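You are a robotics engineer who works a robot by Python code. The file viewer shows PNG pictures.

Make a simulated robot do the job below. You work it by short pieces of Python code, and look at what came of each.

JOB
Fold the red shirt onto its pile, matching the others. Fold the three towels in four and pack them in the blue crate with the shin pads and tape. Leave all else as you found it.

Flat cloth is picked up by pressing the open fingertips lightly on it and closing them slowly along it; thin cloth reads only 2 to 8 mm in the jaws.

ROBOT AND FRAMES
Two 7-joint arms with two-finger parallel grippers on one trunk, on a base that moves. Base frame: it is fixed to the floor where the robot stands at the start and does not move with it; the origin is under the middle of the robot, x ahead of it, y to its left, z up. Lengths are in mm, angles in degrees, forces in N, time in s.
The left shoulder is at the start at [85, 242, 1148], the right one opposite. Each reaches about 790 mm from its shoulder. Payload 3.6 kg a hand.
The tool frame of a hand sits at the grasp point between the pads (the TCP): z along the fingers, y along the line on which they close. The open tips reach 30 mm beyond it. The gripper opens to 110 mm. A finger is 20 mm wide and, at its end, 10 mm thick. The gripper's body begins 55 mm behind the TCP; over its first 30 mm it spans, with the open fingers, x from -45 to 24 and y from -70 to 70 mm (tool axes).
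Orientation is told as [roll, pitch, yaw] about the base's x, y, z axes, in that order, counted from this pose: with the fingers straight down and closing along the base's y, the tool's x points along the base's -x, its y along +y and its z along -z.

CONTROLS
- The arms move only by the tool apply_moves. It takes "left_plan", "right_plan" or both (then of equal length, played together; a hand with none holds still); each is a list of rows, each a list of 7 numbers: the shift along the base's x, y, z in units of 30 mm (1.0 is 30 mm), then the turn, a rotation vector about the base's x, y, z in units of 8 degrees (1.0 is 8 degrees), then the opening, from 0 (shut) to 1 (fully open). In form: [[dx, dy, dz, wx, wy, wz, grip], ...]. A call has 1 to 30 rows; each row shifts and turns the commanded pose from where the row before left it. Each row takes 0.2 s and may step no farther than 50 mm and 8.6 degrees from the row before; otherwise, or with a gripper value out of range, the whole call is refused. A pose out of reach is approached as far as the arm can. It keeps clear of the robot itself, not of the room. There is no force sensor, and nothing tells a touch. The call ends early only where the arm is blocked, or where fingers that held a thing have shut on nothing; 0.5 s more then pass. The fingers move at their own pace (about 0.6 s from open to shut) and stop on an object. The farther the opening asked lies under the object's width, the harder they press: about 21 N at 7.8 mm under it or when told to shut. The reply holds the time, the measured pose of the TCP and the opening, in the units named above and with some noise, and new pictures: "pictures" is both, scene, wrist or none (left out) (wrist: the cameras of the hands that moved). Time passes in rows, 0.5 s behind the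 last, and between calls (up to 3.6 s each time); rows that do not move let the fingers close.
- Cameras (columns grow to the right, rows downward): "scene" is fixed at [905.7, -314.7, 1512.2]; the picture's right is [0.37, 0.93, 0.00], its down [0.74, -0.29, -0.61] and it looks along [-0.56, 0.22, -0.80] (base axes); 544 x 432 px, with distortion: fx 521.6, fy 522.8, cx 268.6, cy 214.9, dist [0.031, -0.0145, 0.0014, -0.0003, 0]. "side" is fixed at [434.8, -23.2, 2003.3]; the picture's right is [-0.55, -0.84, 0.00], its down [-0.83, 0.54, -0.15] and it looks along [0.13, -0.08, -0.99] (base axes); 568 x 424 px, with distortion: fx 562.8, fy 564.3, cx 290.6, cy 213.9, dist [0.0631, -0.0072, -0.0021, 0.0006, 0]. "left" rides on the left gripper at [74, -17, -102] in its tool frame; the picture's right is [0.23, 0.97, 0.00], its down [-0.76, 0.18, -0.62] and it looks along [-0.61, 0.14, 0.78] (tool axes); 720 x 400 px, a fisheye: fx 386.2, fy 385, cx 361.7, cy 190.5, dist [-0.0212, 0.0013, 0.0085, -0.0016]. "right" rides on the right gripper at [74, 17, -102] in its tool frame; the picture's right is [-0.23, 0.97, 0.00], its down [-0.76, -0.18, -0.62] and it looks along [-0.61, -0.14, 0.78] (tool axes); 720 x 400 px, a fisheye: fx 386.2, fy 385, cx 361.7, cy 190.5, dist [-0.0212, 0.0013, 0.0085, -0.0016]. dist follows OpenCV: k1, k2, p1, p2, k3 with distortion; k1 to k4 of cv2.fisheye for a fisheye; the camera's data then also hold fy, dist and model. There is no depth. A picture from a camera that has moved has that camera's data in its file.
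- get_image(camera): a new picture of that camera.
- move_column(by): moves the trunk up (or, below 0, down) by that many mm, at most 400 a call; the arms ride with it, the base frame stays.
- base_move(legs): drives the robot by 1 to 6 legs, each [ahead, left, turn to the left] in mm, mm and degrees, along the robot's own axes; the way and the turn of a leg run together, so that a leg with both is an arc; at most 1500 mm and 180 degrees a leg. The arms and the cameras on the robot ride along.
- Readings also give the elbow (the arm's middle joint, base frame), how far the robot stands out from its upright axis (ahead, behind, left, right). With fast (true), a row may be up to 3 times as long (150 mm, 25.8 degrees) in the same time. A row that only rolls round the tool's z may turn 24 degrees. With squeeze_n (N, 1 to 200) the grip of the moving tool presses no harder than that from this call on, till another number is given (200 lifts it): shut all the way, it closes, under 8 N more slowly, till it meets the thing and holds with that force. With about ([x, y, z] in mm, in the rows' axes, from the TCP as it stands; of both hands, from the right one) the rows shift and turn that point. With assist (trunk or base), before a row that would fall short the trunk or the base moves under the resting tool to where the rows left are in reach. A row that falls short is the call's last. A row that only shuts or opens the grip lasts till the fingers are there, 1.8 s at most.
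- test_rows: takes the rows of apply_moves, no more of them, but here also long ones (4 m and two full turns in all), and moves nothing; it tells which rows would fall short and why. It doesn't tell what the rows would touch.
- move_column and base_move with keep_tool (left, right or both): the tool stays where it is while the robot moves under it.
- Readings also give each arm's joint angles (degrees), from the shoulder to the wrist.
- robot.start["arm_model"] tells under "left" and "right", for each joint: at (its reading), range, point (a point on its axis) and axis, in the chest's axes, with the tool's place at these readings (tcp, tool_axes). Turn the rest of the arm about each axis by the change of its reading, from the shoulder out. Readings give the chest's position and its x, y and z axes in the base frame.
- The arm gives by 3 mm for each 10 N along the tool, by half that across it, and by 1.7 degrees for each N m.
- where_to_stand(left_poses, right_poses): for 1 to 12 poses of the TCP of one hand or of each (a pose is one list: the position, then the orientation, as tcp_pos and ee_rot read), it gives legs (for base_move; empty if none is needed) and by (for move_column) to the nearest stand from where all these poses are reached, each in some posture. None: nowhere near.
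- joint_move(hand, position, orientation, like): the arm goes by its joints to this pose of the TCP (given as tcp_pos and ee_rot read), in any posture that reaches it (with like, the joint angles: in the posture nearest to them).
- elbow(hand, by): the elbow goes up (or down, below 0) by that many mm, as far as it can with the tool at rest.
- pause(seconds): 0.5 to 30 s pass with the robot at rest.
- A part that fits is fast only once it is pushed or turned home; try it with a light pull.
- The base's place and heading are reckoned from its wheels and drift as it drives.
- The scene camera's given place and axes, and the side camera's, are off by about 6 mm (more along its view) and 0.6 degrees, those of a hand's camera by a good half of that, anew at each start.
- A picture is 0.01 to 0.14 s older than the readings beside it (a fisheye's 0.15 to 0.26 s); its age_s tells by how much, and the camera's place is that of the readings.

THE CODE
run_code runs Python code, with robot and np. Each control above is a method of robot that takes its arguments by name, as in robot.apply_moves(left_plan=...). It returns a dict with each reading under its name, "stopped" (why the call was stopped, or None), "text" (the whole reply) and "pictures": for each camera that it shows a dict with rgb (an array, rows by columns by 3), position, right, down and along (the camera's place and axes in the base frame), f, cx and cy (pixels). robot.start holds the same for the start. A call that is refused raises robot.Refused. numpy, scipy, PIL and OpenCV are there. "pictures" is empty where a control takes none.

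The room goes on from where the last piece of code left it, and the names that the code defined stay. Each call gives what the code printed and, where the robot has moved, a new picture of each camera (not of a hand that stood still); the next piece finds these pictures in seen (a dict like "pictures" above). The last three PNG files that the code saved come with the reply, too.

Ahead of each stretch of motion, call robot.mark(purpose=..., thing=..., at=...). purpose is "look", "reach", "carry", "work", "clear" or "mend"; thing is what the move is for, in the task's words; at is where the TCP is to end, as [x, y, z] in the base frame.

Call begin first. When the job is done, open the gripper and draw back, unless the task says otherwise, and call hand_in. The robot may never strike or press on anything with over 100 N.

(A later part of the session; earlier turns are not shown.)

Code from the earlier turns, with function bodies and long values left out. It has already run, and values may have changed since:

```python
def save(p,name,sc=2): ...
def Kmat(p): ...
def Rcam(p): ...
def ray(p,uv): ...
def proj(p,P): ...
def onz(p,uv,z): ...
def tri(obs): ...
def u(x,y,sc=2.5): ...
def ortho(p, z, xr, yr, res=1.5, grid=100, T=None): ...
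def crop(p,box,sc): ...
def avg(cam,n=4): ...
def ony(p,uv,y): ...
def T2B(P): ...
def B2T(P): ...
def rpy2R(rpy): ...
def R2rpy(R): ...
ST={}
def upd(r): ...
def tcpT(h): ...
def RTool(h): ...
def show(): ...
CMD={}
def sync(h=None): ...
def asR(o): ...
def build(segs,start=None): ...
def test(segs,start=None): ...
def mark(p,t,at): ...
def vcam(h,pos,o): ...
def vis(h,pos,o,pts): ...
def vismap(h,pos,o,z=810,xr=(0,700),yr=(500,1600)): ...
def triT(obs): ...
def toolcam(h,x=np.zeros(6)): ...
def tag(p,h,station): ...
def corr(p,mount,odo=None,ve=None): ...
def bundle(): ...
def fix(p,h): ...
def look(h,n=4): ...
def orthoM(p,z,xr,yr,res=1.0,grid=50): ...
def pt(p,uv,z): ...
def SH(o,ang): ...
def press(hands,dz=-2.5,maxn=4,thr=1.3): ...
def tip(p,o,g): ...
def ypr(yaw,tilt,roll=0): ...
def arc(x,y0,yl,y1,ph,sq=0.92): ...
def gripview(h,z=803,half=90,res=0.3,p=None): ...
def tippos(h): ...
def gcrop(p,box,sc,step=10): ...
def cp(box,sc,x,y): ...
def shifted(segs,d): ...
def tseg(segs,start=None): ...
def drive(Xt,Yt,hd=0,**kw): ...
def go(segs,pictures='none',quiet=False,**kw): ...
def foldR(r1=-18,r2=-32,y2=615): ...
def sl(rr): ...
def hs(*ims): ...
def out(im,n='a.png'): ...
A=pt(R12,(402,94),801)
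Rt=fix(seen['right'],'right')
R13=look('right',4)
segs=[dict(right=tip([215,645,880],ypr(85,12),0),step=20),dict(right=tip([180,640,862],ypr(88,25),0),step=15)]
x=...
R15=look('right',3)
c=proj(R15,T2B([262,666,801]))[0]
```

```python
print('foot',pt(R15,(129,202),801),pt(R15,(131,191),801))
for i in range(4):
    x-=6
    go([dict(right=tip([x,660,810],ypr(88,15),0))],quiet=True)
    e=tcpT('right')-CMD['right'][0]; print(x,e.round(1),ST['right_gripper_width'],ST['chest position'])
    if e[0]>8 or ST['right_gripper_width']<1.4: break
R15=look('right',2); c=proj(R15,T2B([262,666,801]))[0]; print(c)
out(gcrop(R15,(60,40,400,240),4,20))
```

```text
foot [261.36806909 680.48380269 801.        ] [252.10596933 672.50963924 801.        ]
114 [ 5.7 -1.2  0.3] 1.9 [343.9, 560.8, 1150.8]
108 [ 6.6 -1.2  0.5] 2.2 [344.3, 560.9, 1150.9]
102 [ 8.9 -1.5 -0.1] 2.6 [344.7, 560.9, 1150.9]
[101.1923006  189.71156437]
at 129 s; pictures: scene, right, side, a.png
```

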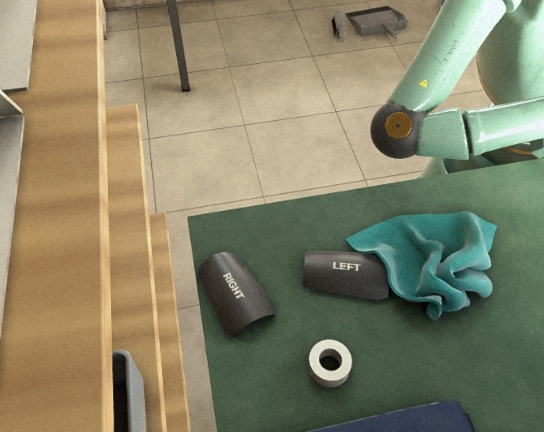

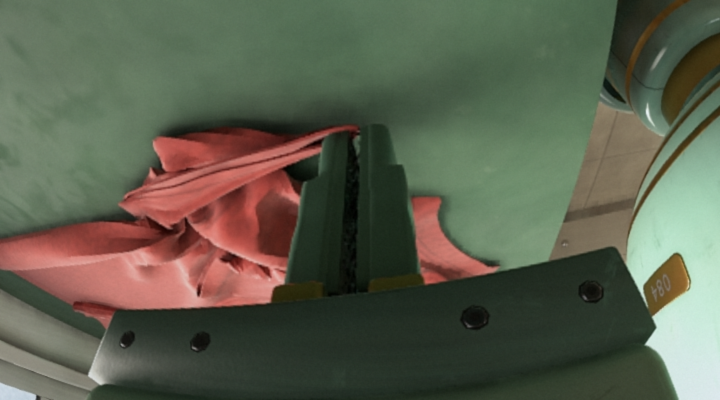

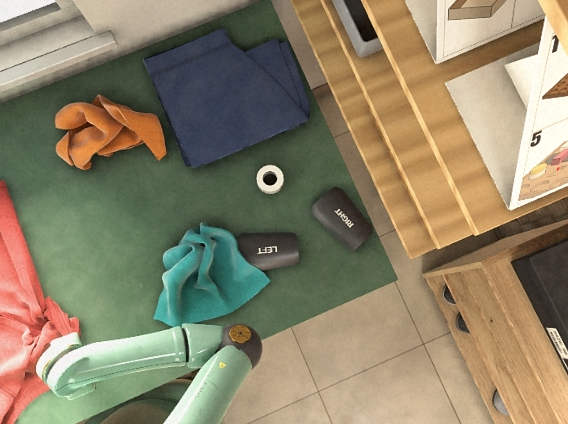

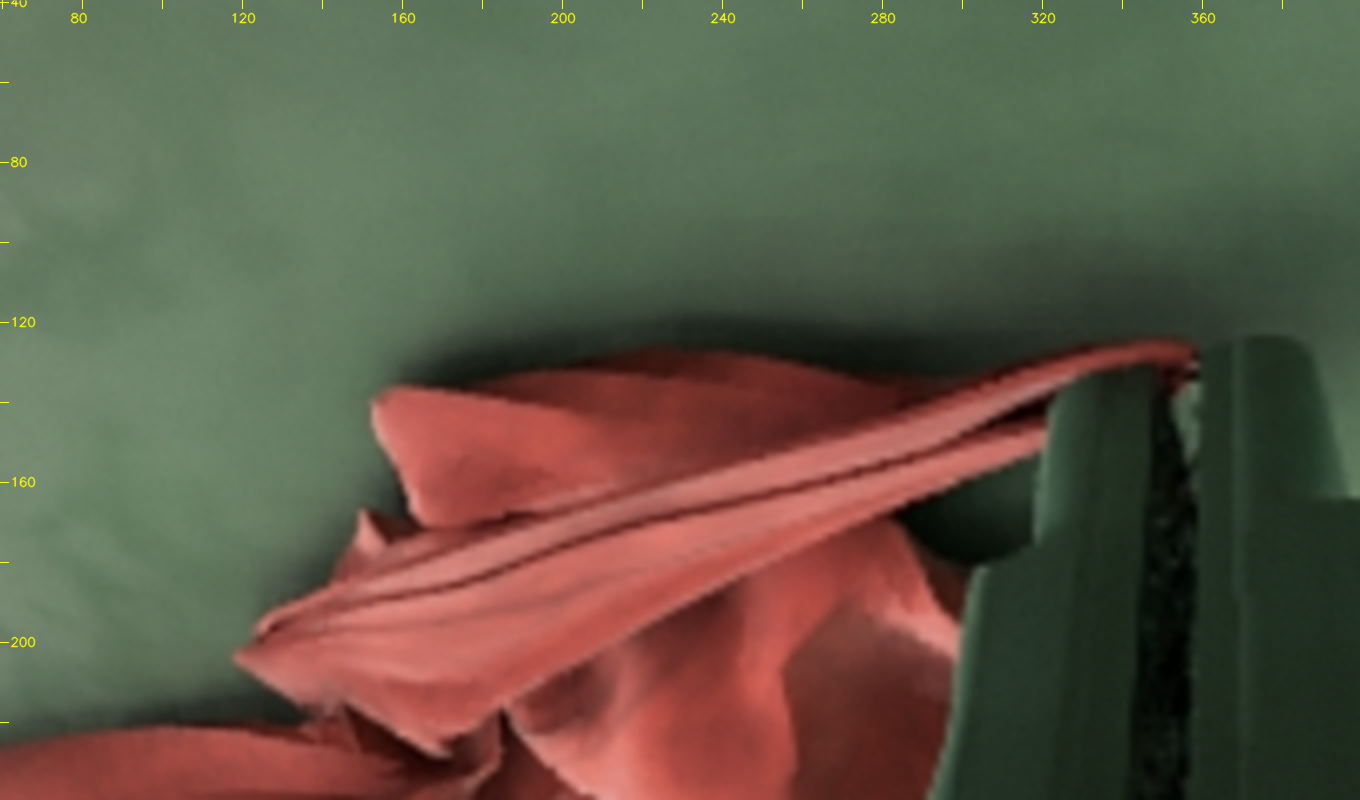

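```python
print(pt(R15,(118,204),801))
segs=[dict(right=tip([155,660,812],ypr(88,15),0),step=18),dict(right=tip([158,660,814],ypr(88,15),30/110),n=2),
      dict(right=tip([170,660,865],ypr(75,10),30/110)),dict(right=tip([250,672,850],ypr(0,0),34/110))]
if 'every row' in test(segs):
    mark('mend','red shirt',[260,680,832]); go(segs)
    R16=look('right',4); print(proj(R16,T2B([261,680,801])))
    out(hs(gcrop(R16,(280,60,480,230),4.5,20),gripview('right',801,70,0.2,R16)))
```

```text
[261.46798766 680.84396433 801.        ]
16 rows: every row is in reach
t 132.6 stopped None baseT [-208.3  786.4] -0.4 chest [342.0, 560.8, 1151.0]
left T [ 225.3 1110.4  984.7] rpyT [  0.1   0.1 -44.8] w 35.0 q [107.6, 69.5, -93.1, 118.3, 130.6, -112.5, 41.2] elbT [  14. 1309. 1163.]
right T [248.8 671.9 879.7] rpyT [ 0.3  0.1 -0.1] w 33.1 q [75.3, 30.6, -73.7, 107.5, 112.6, -122.2, 114.1] elbT [ 133.  408. 1035.]
 err right [-1.2 -0.1 -0.3] [ 0.3  0.1 -0.1]
[[382.31391818 116.09478958]]
at 133 s; pictures: scene, right, side, a.png
```

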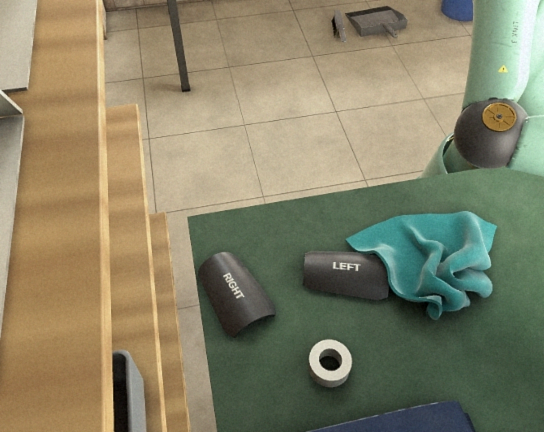

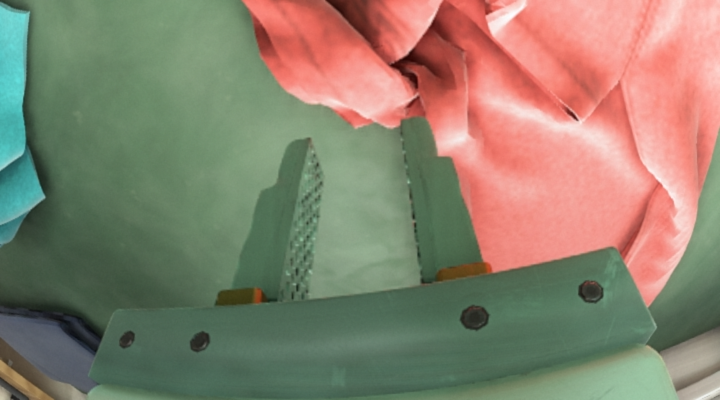

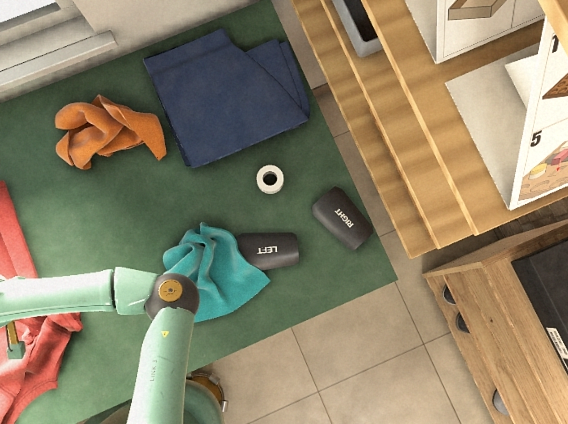

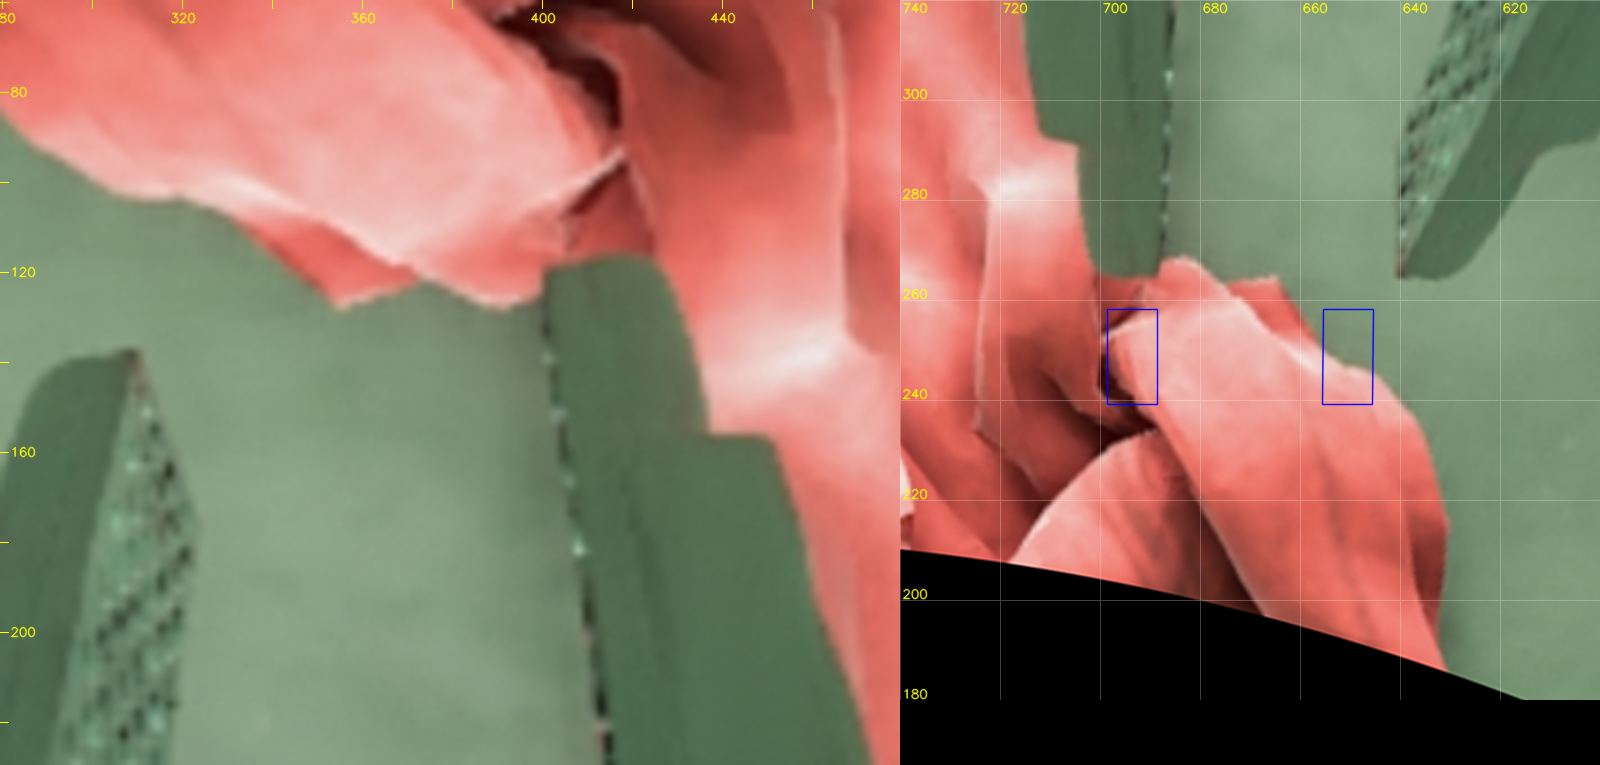

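```python
go([dict(right=tip([259,678,822],ypr(0,0),40/110),step=20),dict(right=tip([259,678,799.5],ypr(0,0),40/110),step=10)],quiet=True)
print(tippos('right'))
go([dict(right=tip([259,680,799],ypr(0,0),0),n=6),dict(right=(None,None,0))])
a=crop(look('right',1),(230,40,490,240),3)
z=802
for i in range(6):
    z+=4
    go([dict(right=tip([259,680,z],ypr(0,0),0))],quiet=True)
    e=tcpT('right')-CMD['right'][0]; print(z,e.round(1),ST['right_gripper_width'],ST['chest position'])
    if e[2]<-9 or ST['right_gripper_width']<1.4: break
out(hs(a,crop(look('right',1),(230,40,490,240),3)))
```

```text
[258.22073419 677.95668264 804.10195865]
t 140.6 stopped None baseT [-208.3  786.4] -0.4 chest [341.3, 561.6, 1151.1]
left T [ 224.7 1111.   984.8] rpyT [  0.1   0.1 -44.8] w 35.0 q [107.6, 69.5, -93.1, 118.3, 130.6, -112.5, 41.2] elbT [  14. 1309. 1163.]
right T [257.5 681.6 834.1] rpyT [ 1.  -0.2  0.1] w 8.6 q [69.2, 28.0, -73.1, 101.9, 102.9, -117.2, 107.1] elbT [ 125.  421. 1006.]
 err right [-1.5  1.6  5.1] [ 1.  -0.2  0.1]
806 [-1.4  0.2  0.5] 3.8 [342.0, 561.2, 1151.0]
810 [-0.5 -0.5 -0.3] 3.8 [342.2, 561.1, 1151.0]
814 [-0.9 -0.8 -1.8] 3.8 [342.4, 561.0, 1151.0]
818 [-0.2 -0.5 -1.9] 3.6 [342.6, 561.0, 1151.5]
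822 [-0.2 -0.8 -3.8] 3.6 [343.0, 560.9, 1151.4]
826 [ 0.3 -0.9 -5.3] 3.6 [343.3, 561.0, 1151.2]
at 145 s; pictures: scene, right, side, a.png
```

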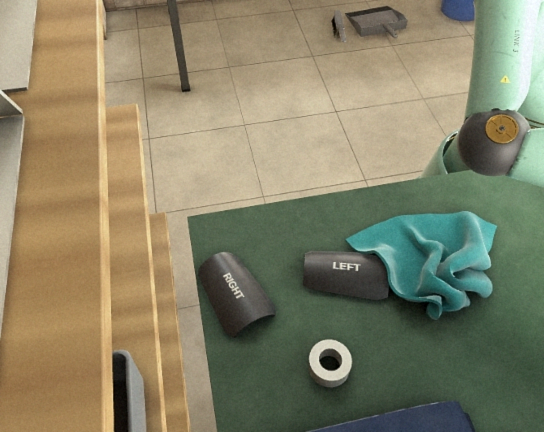

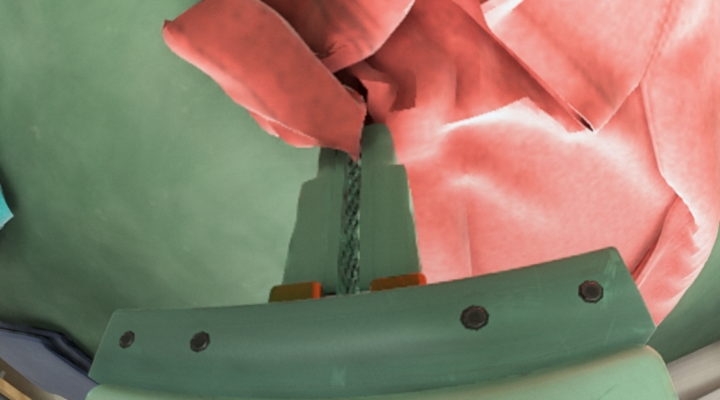

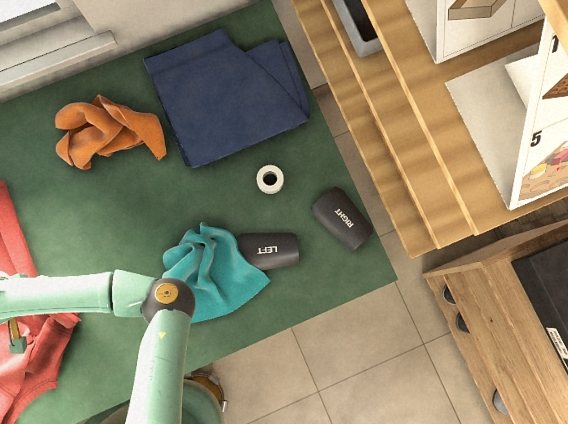

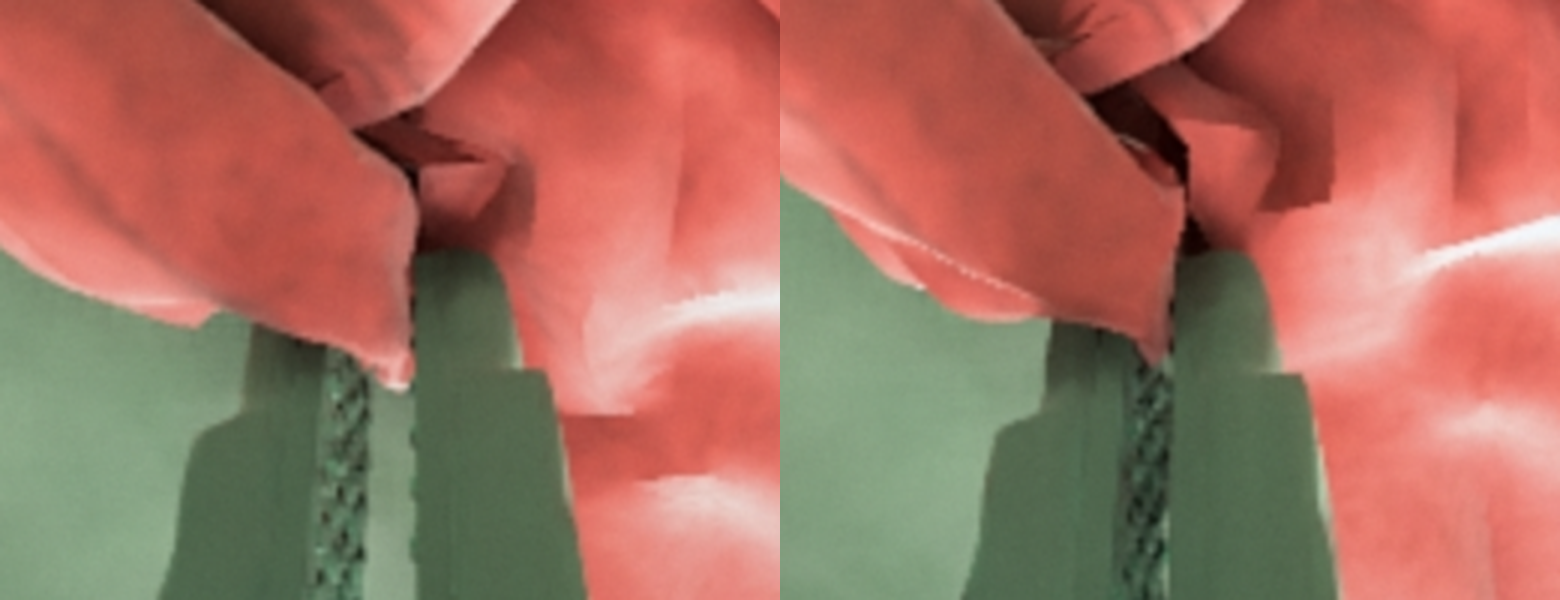

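```python
for i in range(9):
    z+=4
    go([dict(right=tip([260,680,z],ypr(0,0),0))],quiet=True)
    e=tcpT('right')-CMD['right'][0]; print(z,e.round(1),ST['right_gripper_width'],ST['chest position'])
    if e[2]<-14.5 or e[2]>-1.5 or ST['right_gripper_width']<1.4: break
```

```text
830 [ 0.3 -0.7 -6.6] 3.6 [343.6, 560.9, 1151.2]
834 [ 1.  -0.7 -8.4] 3.6 [343.9, 560.8, 1151.2]
838 [ 0.8 -0.8 -9.8] 3.6 [344.0, 560.7, 1151.2]
842 [  1.2  -0.7 -10.7] 3.4 [344.1, 560.7, 1151.2]
846 [ 0.9 -1.3 -9.8] 3.1 [343.7, 560.7, 1151.3]
850 [  0.9  -1.5 -10.3] 2.9 [343.9, 560.6, 1151.2]
854 [ 0.8 -1.1 -9.8] 2.6 [343.7, 560.6, 1151.3]
858 [ 0.2 -0.9 -8.6] 2.2 [343.5, 560.5, 1151.5]
862 [ 1.  -1.  -9.1] 2.2 [343.8, 560.5, 1151.4]
at 151 s; pictures: scene, right, side
```

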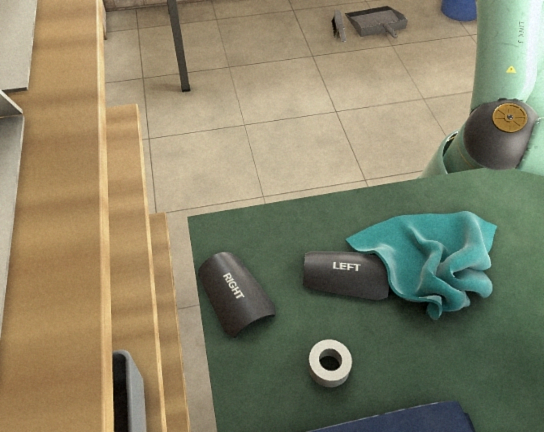

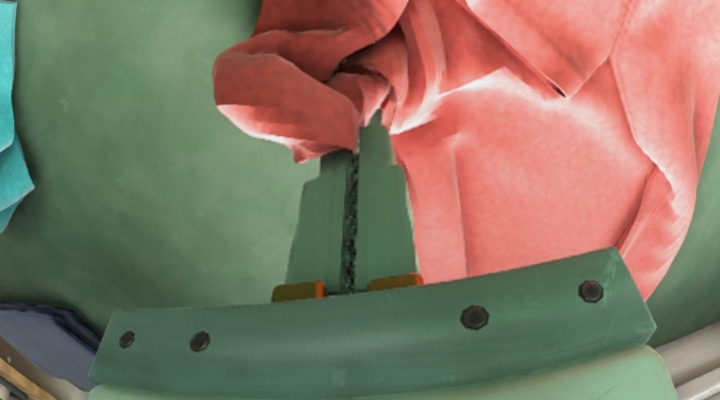

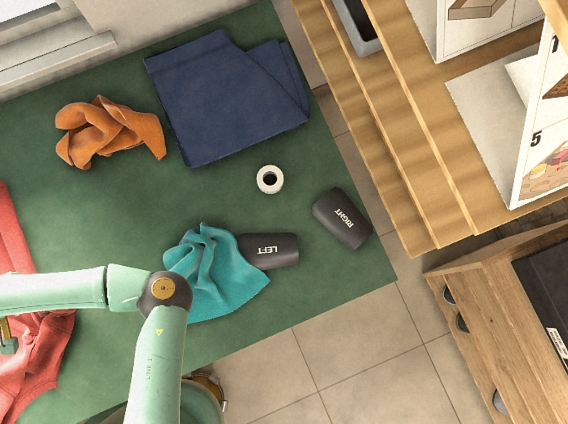

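```python
import time
segs=[dict(right=tip([256,668,822],ypr(0,0),0),step=15),dict(right=tip([254,664,824],ypr(0,0),40/110),n=2),dict(right=tip([250,655,880],ypr(15,0),40/110)),
      dict(right=tip([245,610,890],ypr(90,20),70/110),left=tip([275,860,900],ypr(-90,20),70/110))]
if 'every row' in test(segs):
    t0=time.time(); c0=ST['clock']; go(segs); print('wall',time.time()-t0,'sim',ST['clock']-c0, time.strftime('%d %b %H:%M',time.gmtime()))
    R17,L17,SD=look('right',3),look('left',3),look('side',2)
    out(hs(orthoM(R17,815,(0,560),(560,960),0.7),orthoM(L17,815,(0,560),(560,960),0.7)))
```

```text
17 rows: every row is in reach
t 154.7 stopped None baseT [-208.3  786.4] -0.4 chest [342.1, 560.7, 1150.9]
left T [273.8 860.9 931.7] rpyT [ -0.1 -20.  -90.1] w 70.1 q [88.9, 35.7, -82.0, 105.3, 114.9, -89.4, 4.5] elbT [ 144. 1184. 1097.]
right T [243.6 607.5 920.9] rpyT [ -0.1 -20.2  90.1] w 70.1 q [54.6, 42.0, -40.1, 115.1, 119.3, -122.6, 8.2] elbT [ 59. 349. 988.]
 err left [-1.2 -0.4  0.3] [ 0.   0.1 -0.1]
 err right [-1.4 -1.1 -0.5] [ 0.2 -0.1  0.1]
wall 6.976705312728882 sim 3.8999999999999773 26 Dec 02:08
at 155 s; pictures: scene, right, left, side, a.png
```

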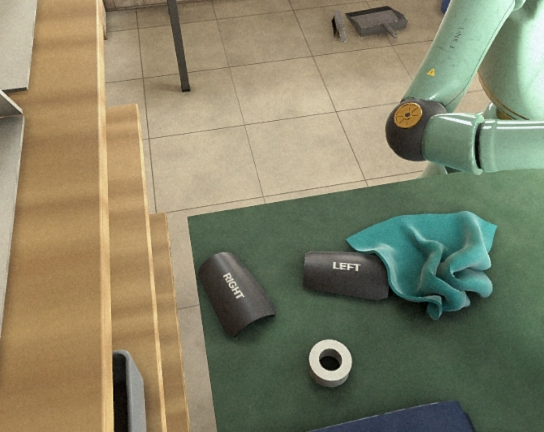

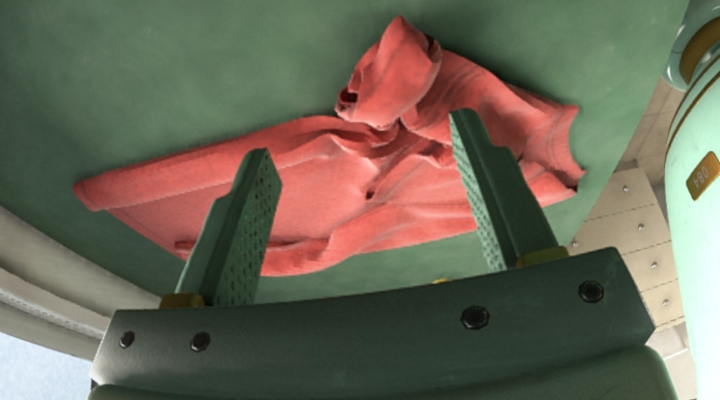

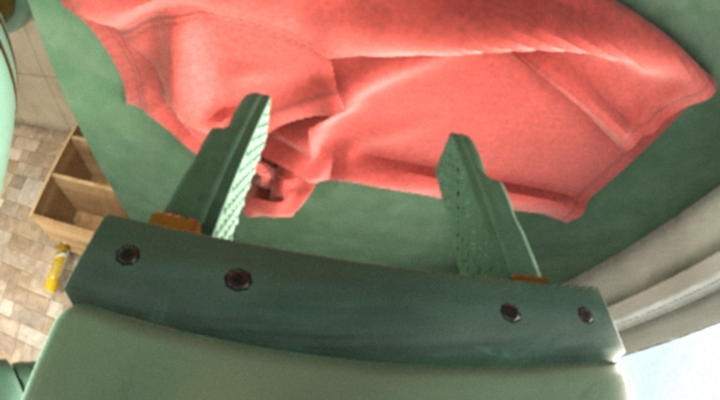

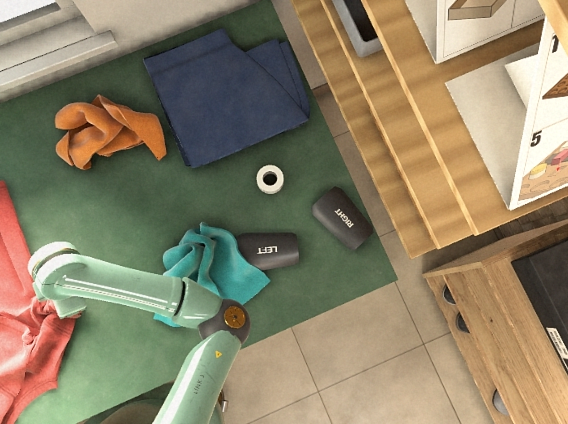

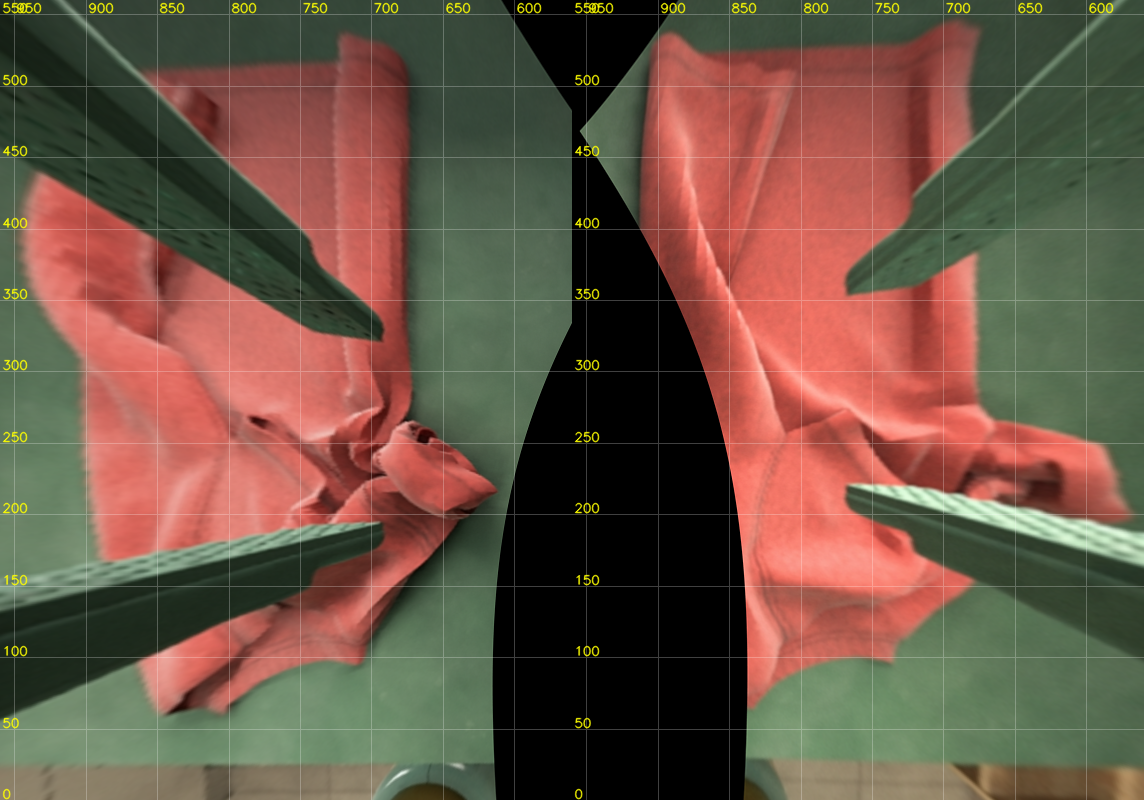

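```python
print(triT([(R17,(400,16)),(SD,(82,316))]))
segs=[dict(right=tip([290,470,900],ypr(90,25),30/110),left=tip([225,700,885],ypr(-90,15),64/110)),
      dict(left=tip([220,634,850],ypr(-90,10),64/110)),dict(left=tip([219,632,801],ypr(-90,10),64/110),step=17)]
if 'every row' in test(segs):
    mark('mend','red shirt',[219,637,832]); go(segs); print(tippos('left'))
    out(crop(look('left',1),(110,0,610,320),2))
```

```text
(array([208.3, 651.4, 751.3]), [5.4, 5.4])
9 rows: every row is in reach
t 156.9 stopped None baseT [-208.3  786.4] -0.4 chest [341.8, 560.8, 1150.9]
left T [218.3 630.1 833.2] rpyT [  0.1  -9.8 -90.1] w 64.3 q [84.5, -9.7, -95.4, 73.9, 101.8, -87.3, 20.8] elbT [ 167.  945. 1062.]
right T [288.3 465.  930.2] rpyT [  0.4 -25.2  90.2] w 30.0 q [51.2, 51.4, -26.2, 95.5, 130.3, -126.3, -17.1] elbT [  26.  307. 1009.]
 err left [-0.7 -0.6  1.5] [ 0.2 -0.1 -0.1]
 err right [-1.7 -0.9 -1. ] [0.2 0.4 0.4]
[218.36987643 631.38483936 802.53689967]
at 157 s; pictures: scene, right, left, side, a.png
```

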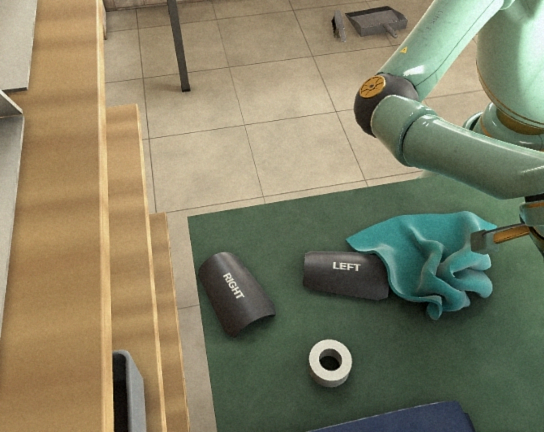

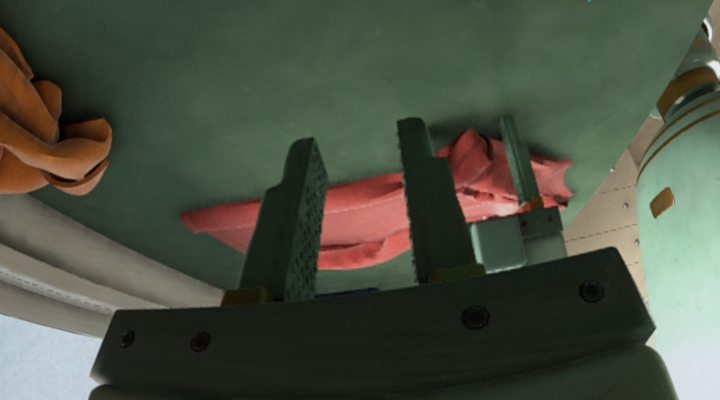

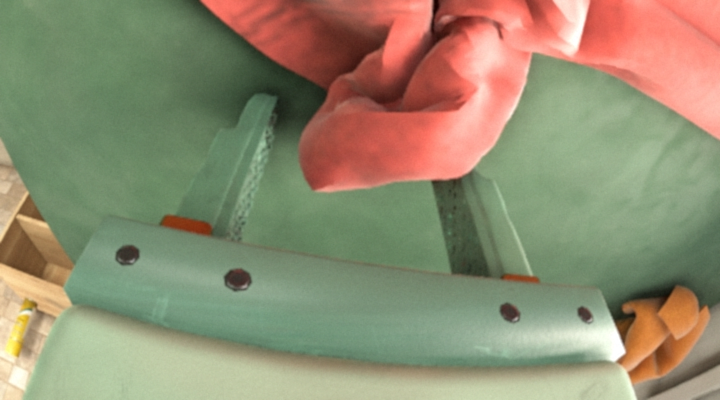

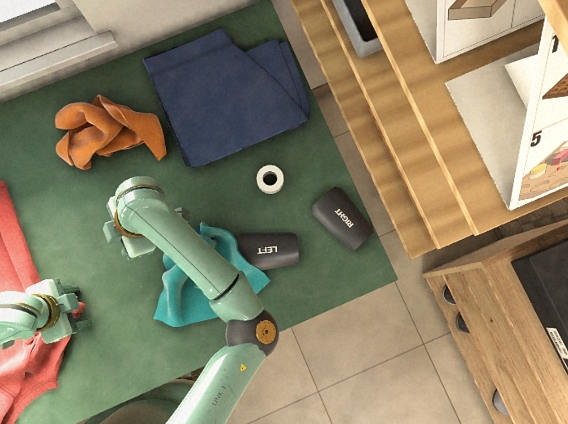

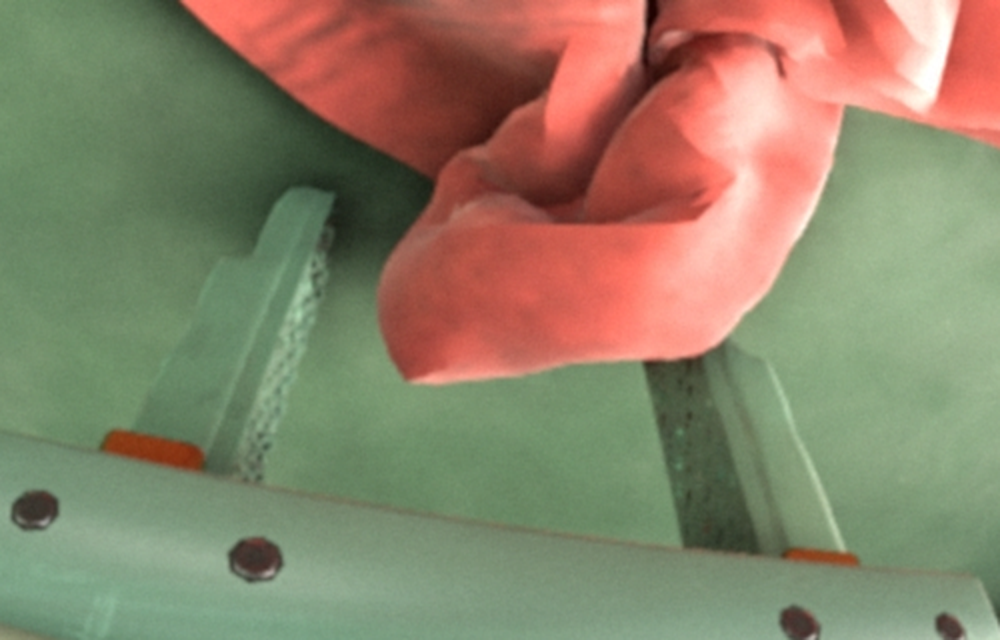

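```python
go([dict(left=tip([219,642,803],ypr(-90,10),62/110)),dict(left=tip([216,642,803],ypr(-90,10),0),n=5),dict(left=(None,None,0))])
if ST['left_gripper_width']>1.5:
    go([dict(left=tip([225,665,850],ypr(-90,15),0),step=20),dict(left=tip([235,715,865],ypr(-90,22),0),right=tip([275,540,870],ypr(90,25),30/110),step=25)])
    R17=look('right',3); print(proj(R17,T2B([261,680,801]))); out(gcrop(R17,(240,60,540,280),4,20))
```

```text
t 160.7 stopped None baseT [-208.3  786.4] -0.4 chest [342.2, 560.4, 1150.8]
left T [215.2 640.2 833.8] rpyT [ -0.3 -10.2 -90. ] w 5.3 q [84.6, -7.2, -95.4, 77.4, 101.6, -87.1, 21.8] elbT [ 171.  958. 1061.]
right T [288.9 464.7 930.4] rpyT [  0.4 -25.2  90.2] w 30.0 q [51.3, 51.4, -26.2, 95.4, 130.4, -126.3, -17.1] elbT [  27.  307. 1010.]
 err left [-0.8 -0.5  0.1] [-0.2  0.3 -0.1]
t 162.7 stopped None baseT [-208.3  786.3] -0.5 chest [343.3, 559.3, 1150.1]
left T [235.1 714.6 892.7] rpyT [  0.2 -22.4 -90.2] w 5.3 q [85.9, 13.9, -87.3, 98.7, 101.1, -81.7, 17.5] elbT [ 178. 1072. 1070.]
right T [274.4 533.5 899.9] rpyT [  0.4 -25.2  90.2] w 30.0 q [47.0, 45.4, -28.4, 103.8, 121.5, -121.4, -10.9] elbT [ 31. 330. 978.]
 err left [ 0.1 -2.9 -3.7] [-0.4 -0.2 -0.1]
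 err right [-0.6 -2.4 -1.3] [0.2 0.4 0.4]
[[402.42668861 159.50215041]]
at 163 s; pictures: scene, right, left, side, a.png
```

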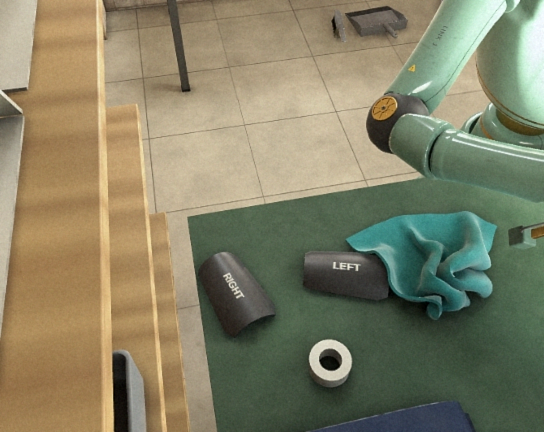

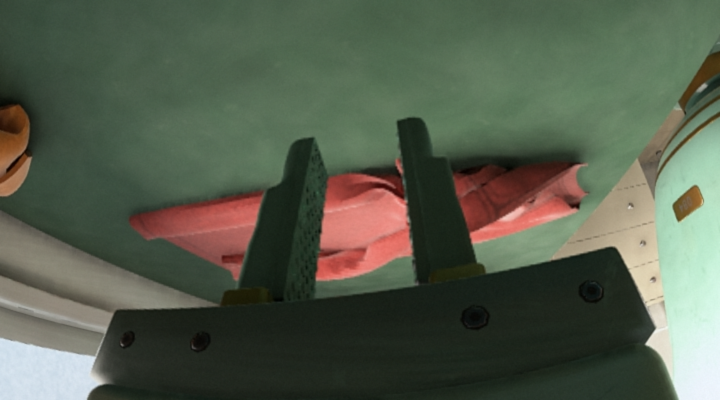

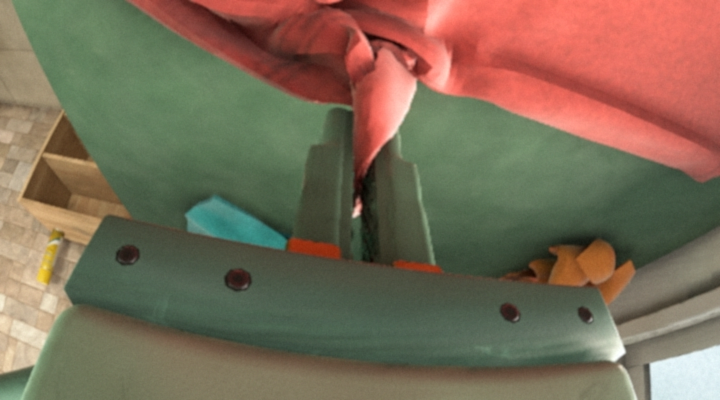

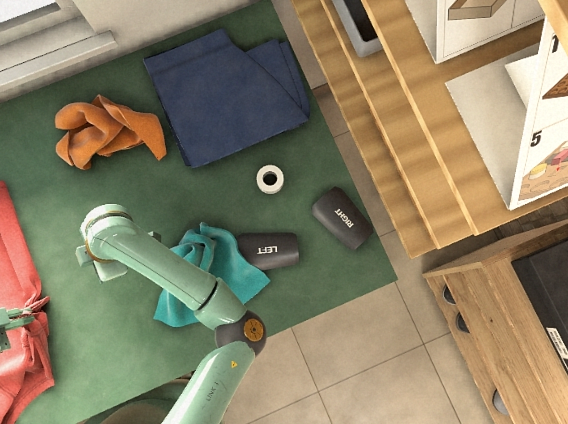

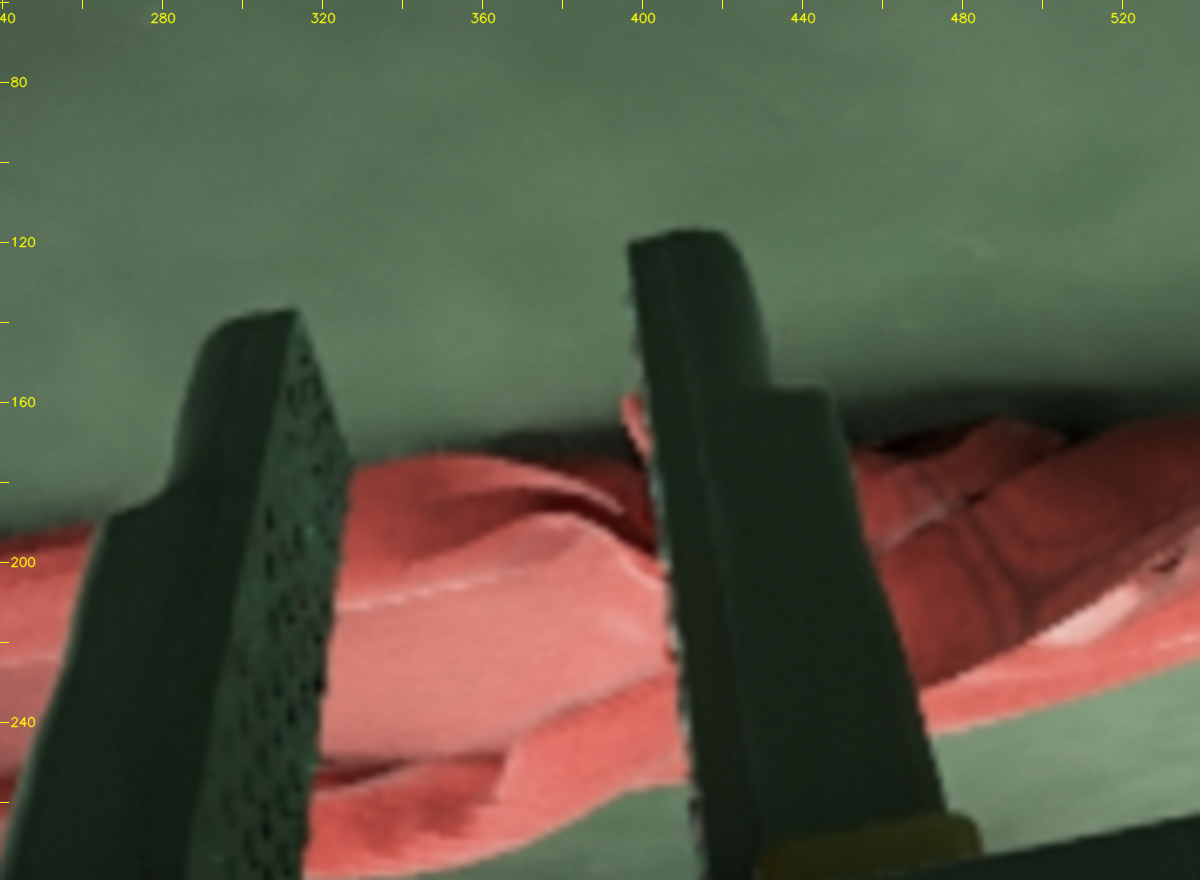

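```python
segs=[dict(left=tip([242,730,845],ypr(-90,38),0),right=tip([262,625,830],ypr(90,35),36/110),step=25),dict(right=tip([262,655,812],ypr(90,35),36/110),step=15)]
if 'every row' in test(segs+[dict(right=tip([262,680,800],ypr(90,35),36/110),step=15)]):
    go(segs); R17=look('right',4); print(proj(R17,T2B([261,680,801]))); out(gcrop(R17,(260,80,480,260),5.5,10)[::-1,::-1])
```

```text
9 rows: every row is in reach
t 164.6 stopped None baseT [-208.3  786.4] -0.4 chest [342.2, 559.9, 1150.5]
left T [241.5 738.5 873.8] rpyT [  0.  -38.1 -90.2] w 5.3 q [73.6, 24.5, -80.0, 102.8, 94.6, -66.5, 0.8] elbT [ 144. 1128. 1018.]
right T [260.6 644.3 841.1] rpyT [  0.4 -35.1  89.9] w 35.0 q [36.7, 29.5, -27.4, 104.3, 105.2, -111.3, -14.7] elbT [ 20. 401. 909.]
 err left [-0.5 -2.5 -0.7] [-0.1  0.  -0.2]
 err right [-1.4 -1.3 -0.9] [0.1 0.3 0.1]
[[361.11043781 134.46264351]]
at 165 s; pictures: scene, right, left, side, a.png
```

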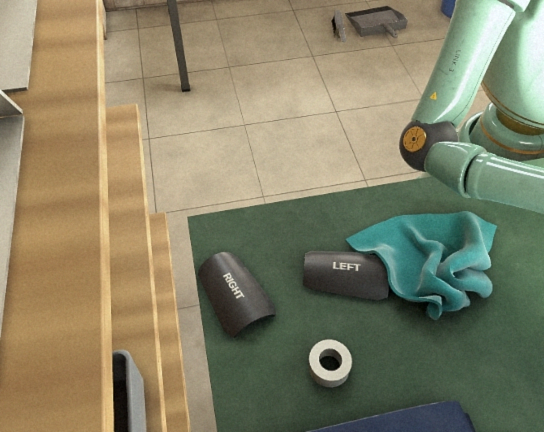

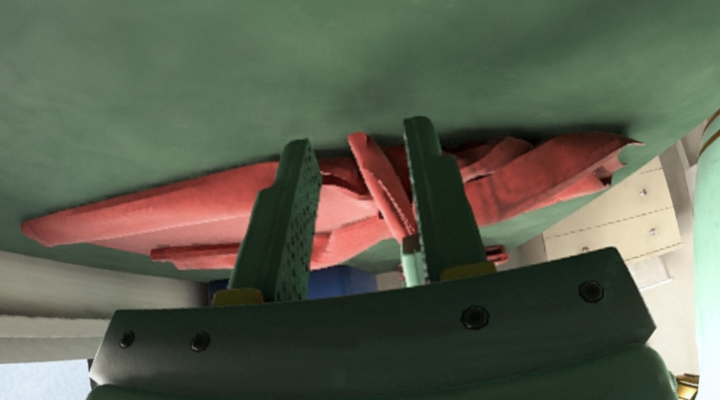

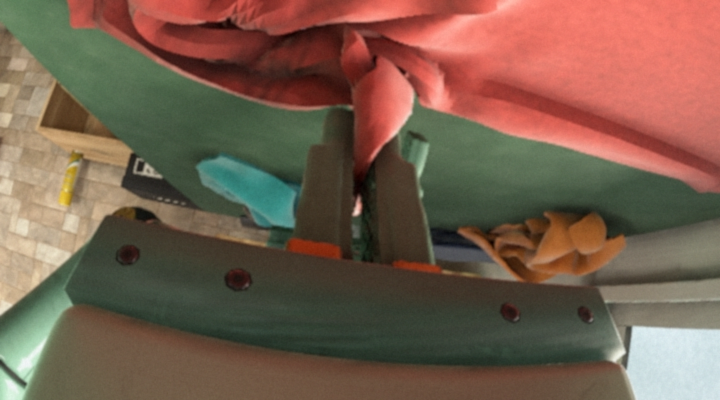

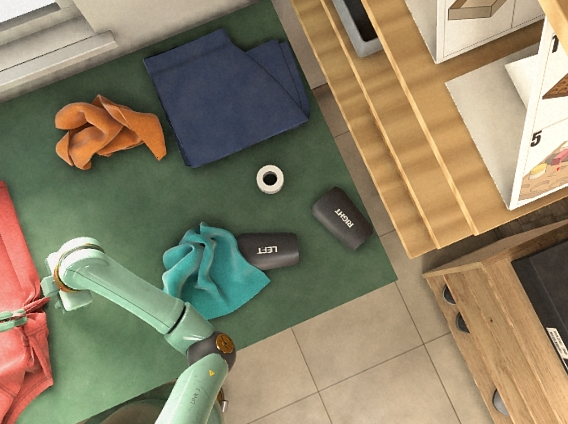

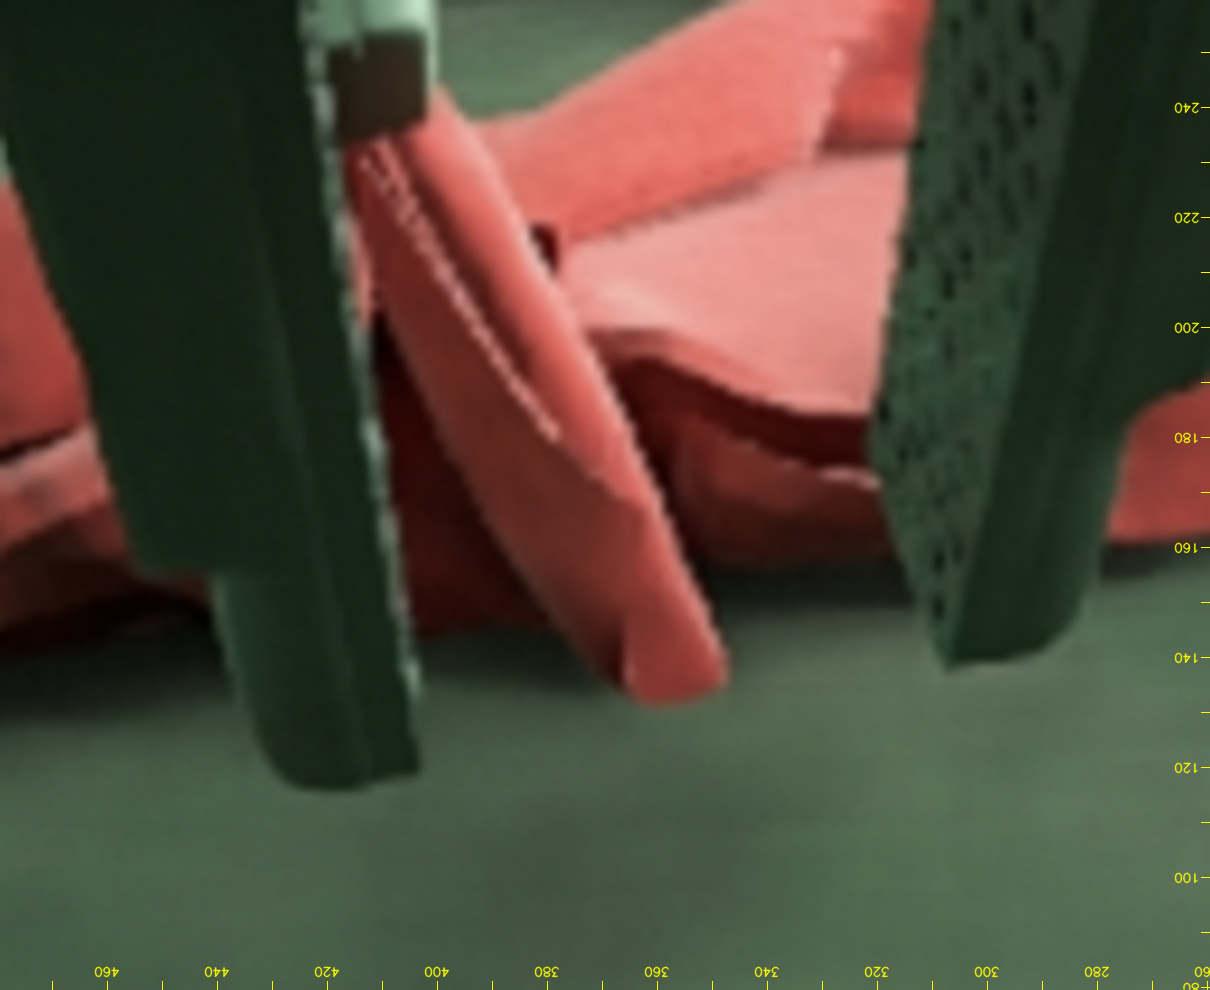

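```python
A=pt(R17,(357,133),800); print(A)
go([dict(right=tip([263,681,806],ypr(90,35),30/110),step=14),dict(right=tip([263,682,798],ypr(90,35),30/110),n=2)],quiet=True); print(tippos('right'))
go([dict(right=tip([263,682,798],ypr(90,35),0),n=5),dict(right=(None,None,0))]); print(tippos('right'))
out(crop(look('right',2),(260,60,480,260),4.5)[::-1,::-1])
```

```text
[262.69411255 679.78785885 800.        ]
[262.0150007  680.72391282 799.82626216]
t 172.9 stopped None baseT [-208.3  786.4] -0.4 chest [342.2, 560.1, 1150.5]
left T [241.3 738.8 873.7] rpyT [  0.1 -38.1 -90.2] w 5.3 q [73.6, 24.6, -80.0, 102.9, 94.6, -66.5, 0.8] elbT [ 144. 1129. 1018.]
right T [262.8 670.6 829.7] rpyT [ -0.1 -35.5  90. ] w 7.2 q [36.7, 25.9, -29.4, 102.9, 100.5, -109.0, -15.2] elbT [ 23. 419. 901.]
 err right [-0.2 -2.   1.7] [ 0.5 -0.1 -0.1]
[262.87510139 680.25911335 799.75989357]
at 173 s; pictures: scene, right, side, a.png
```

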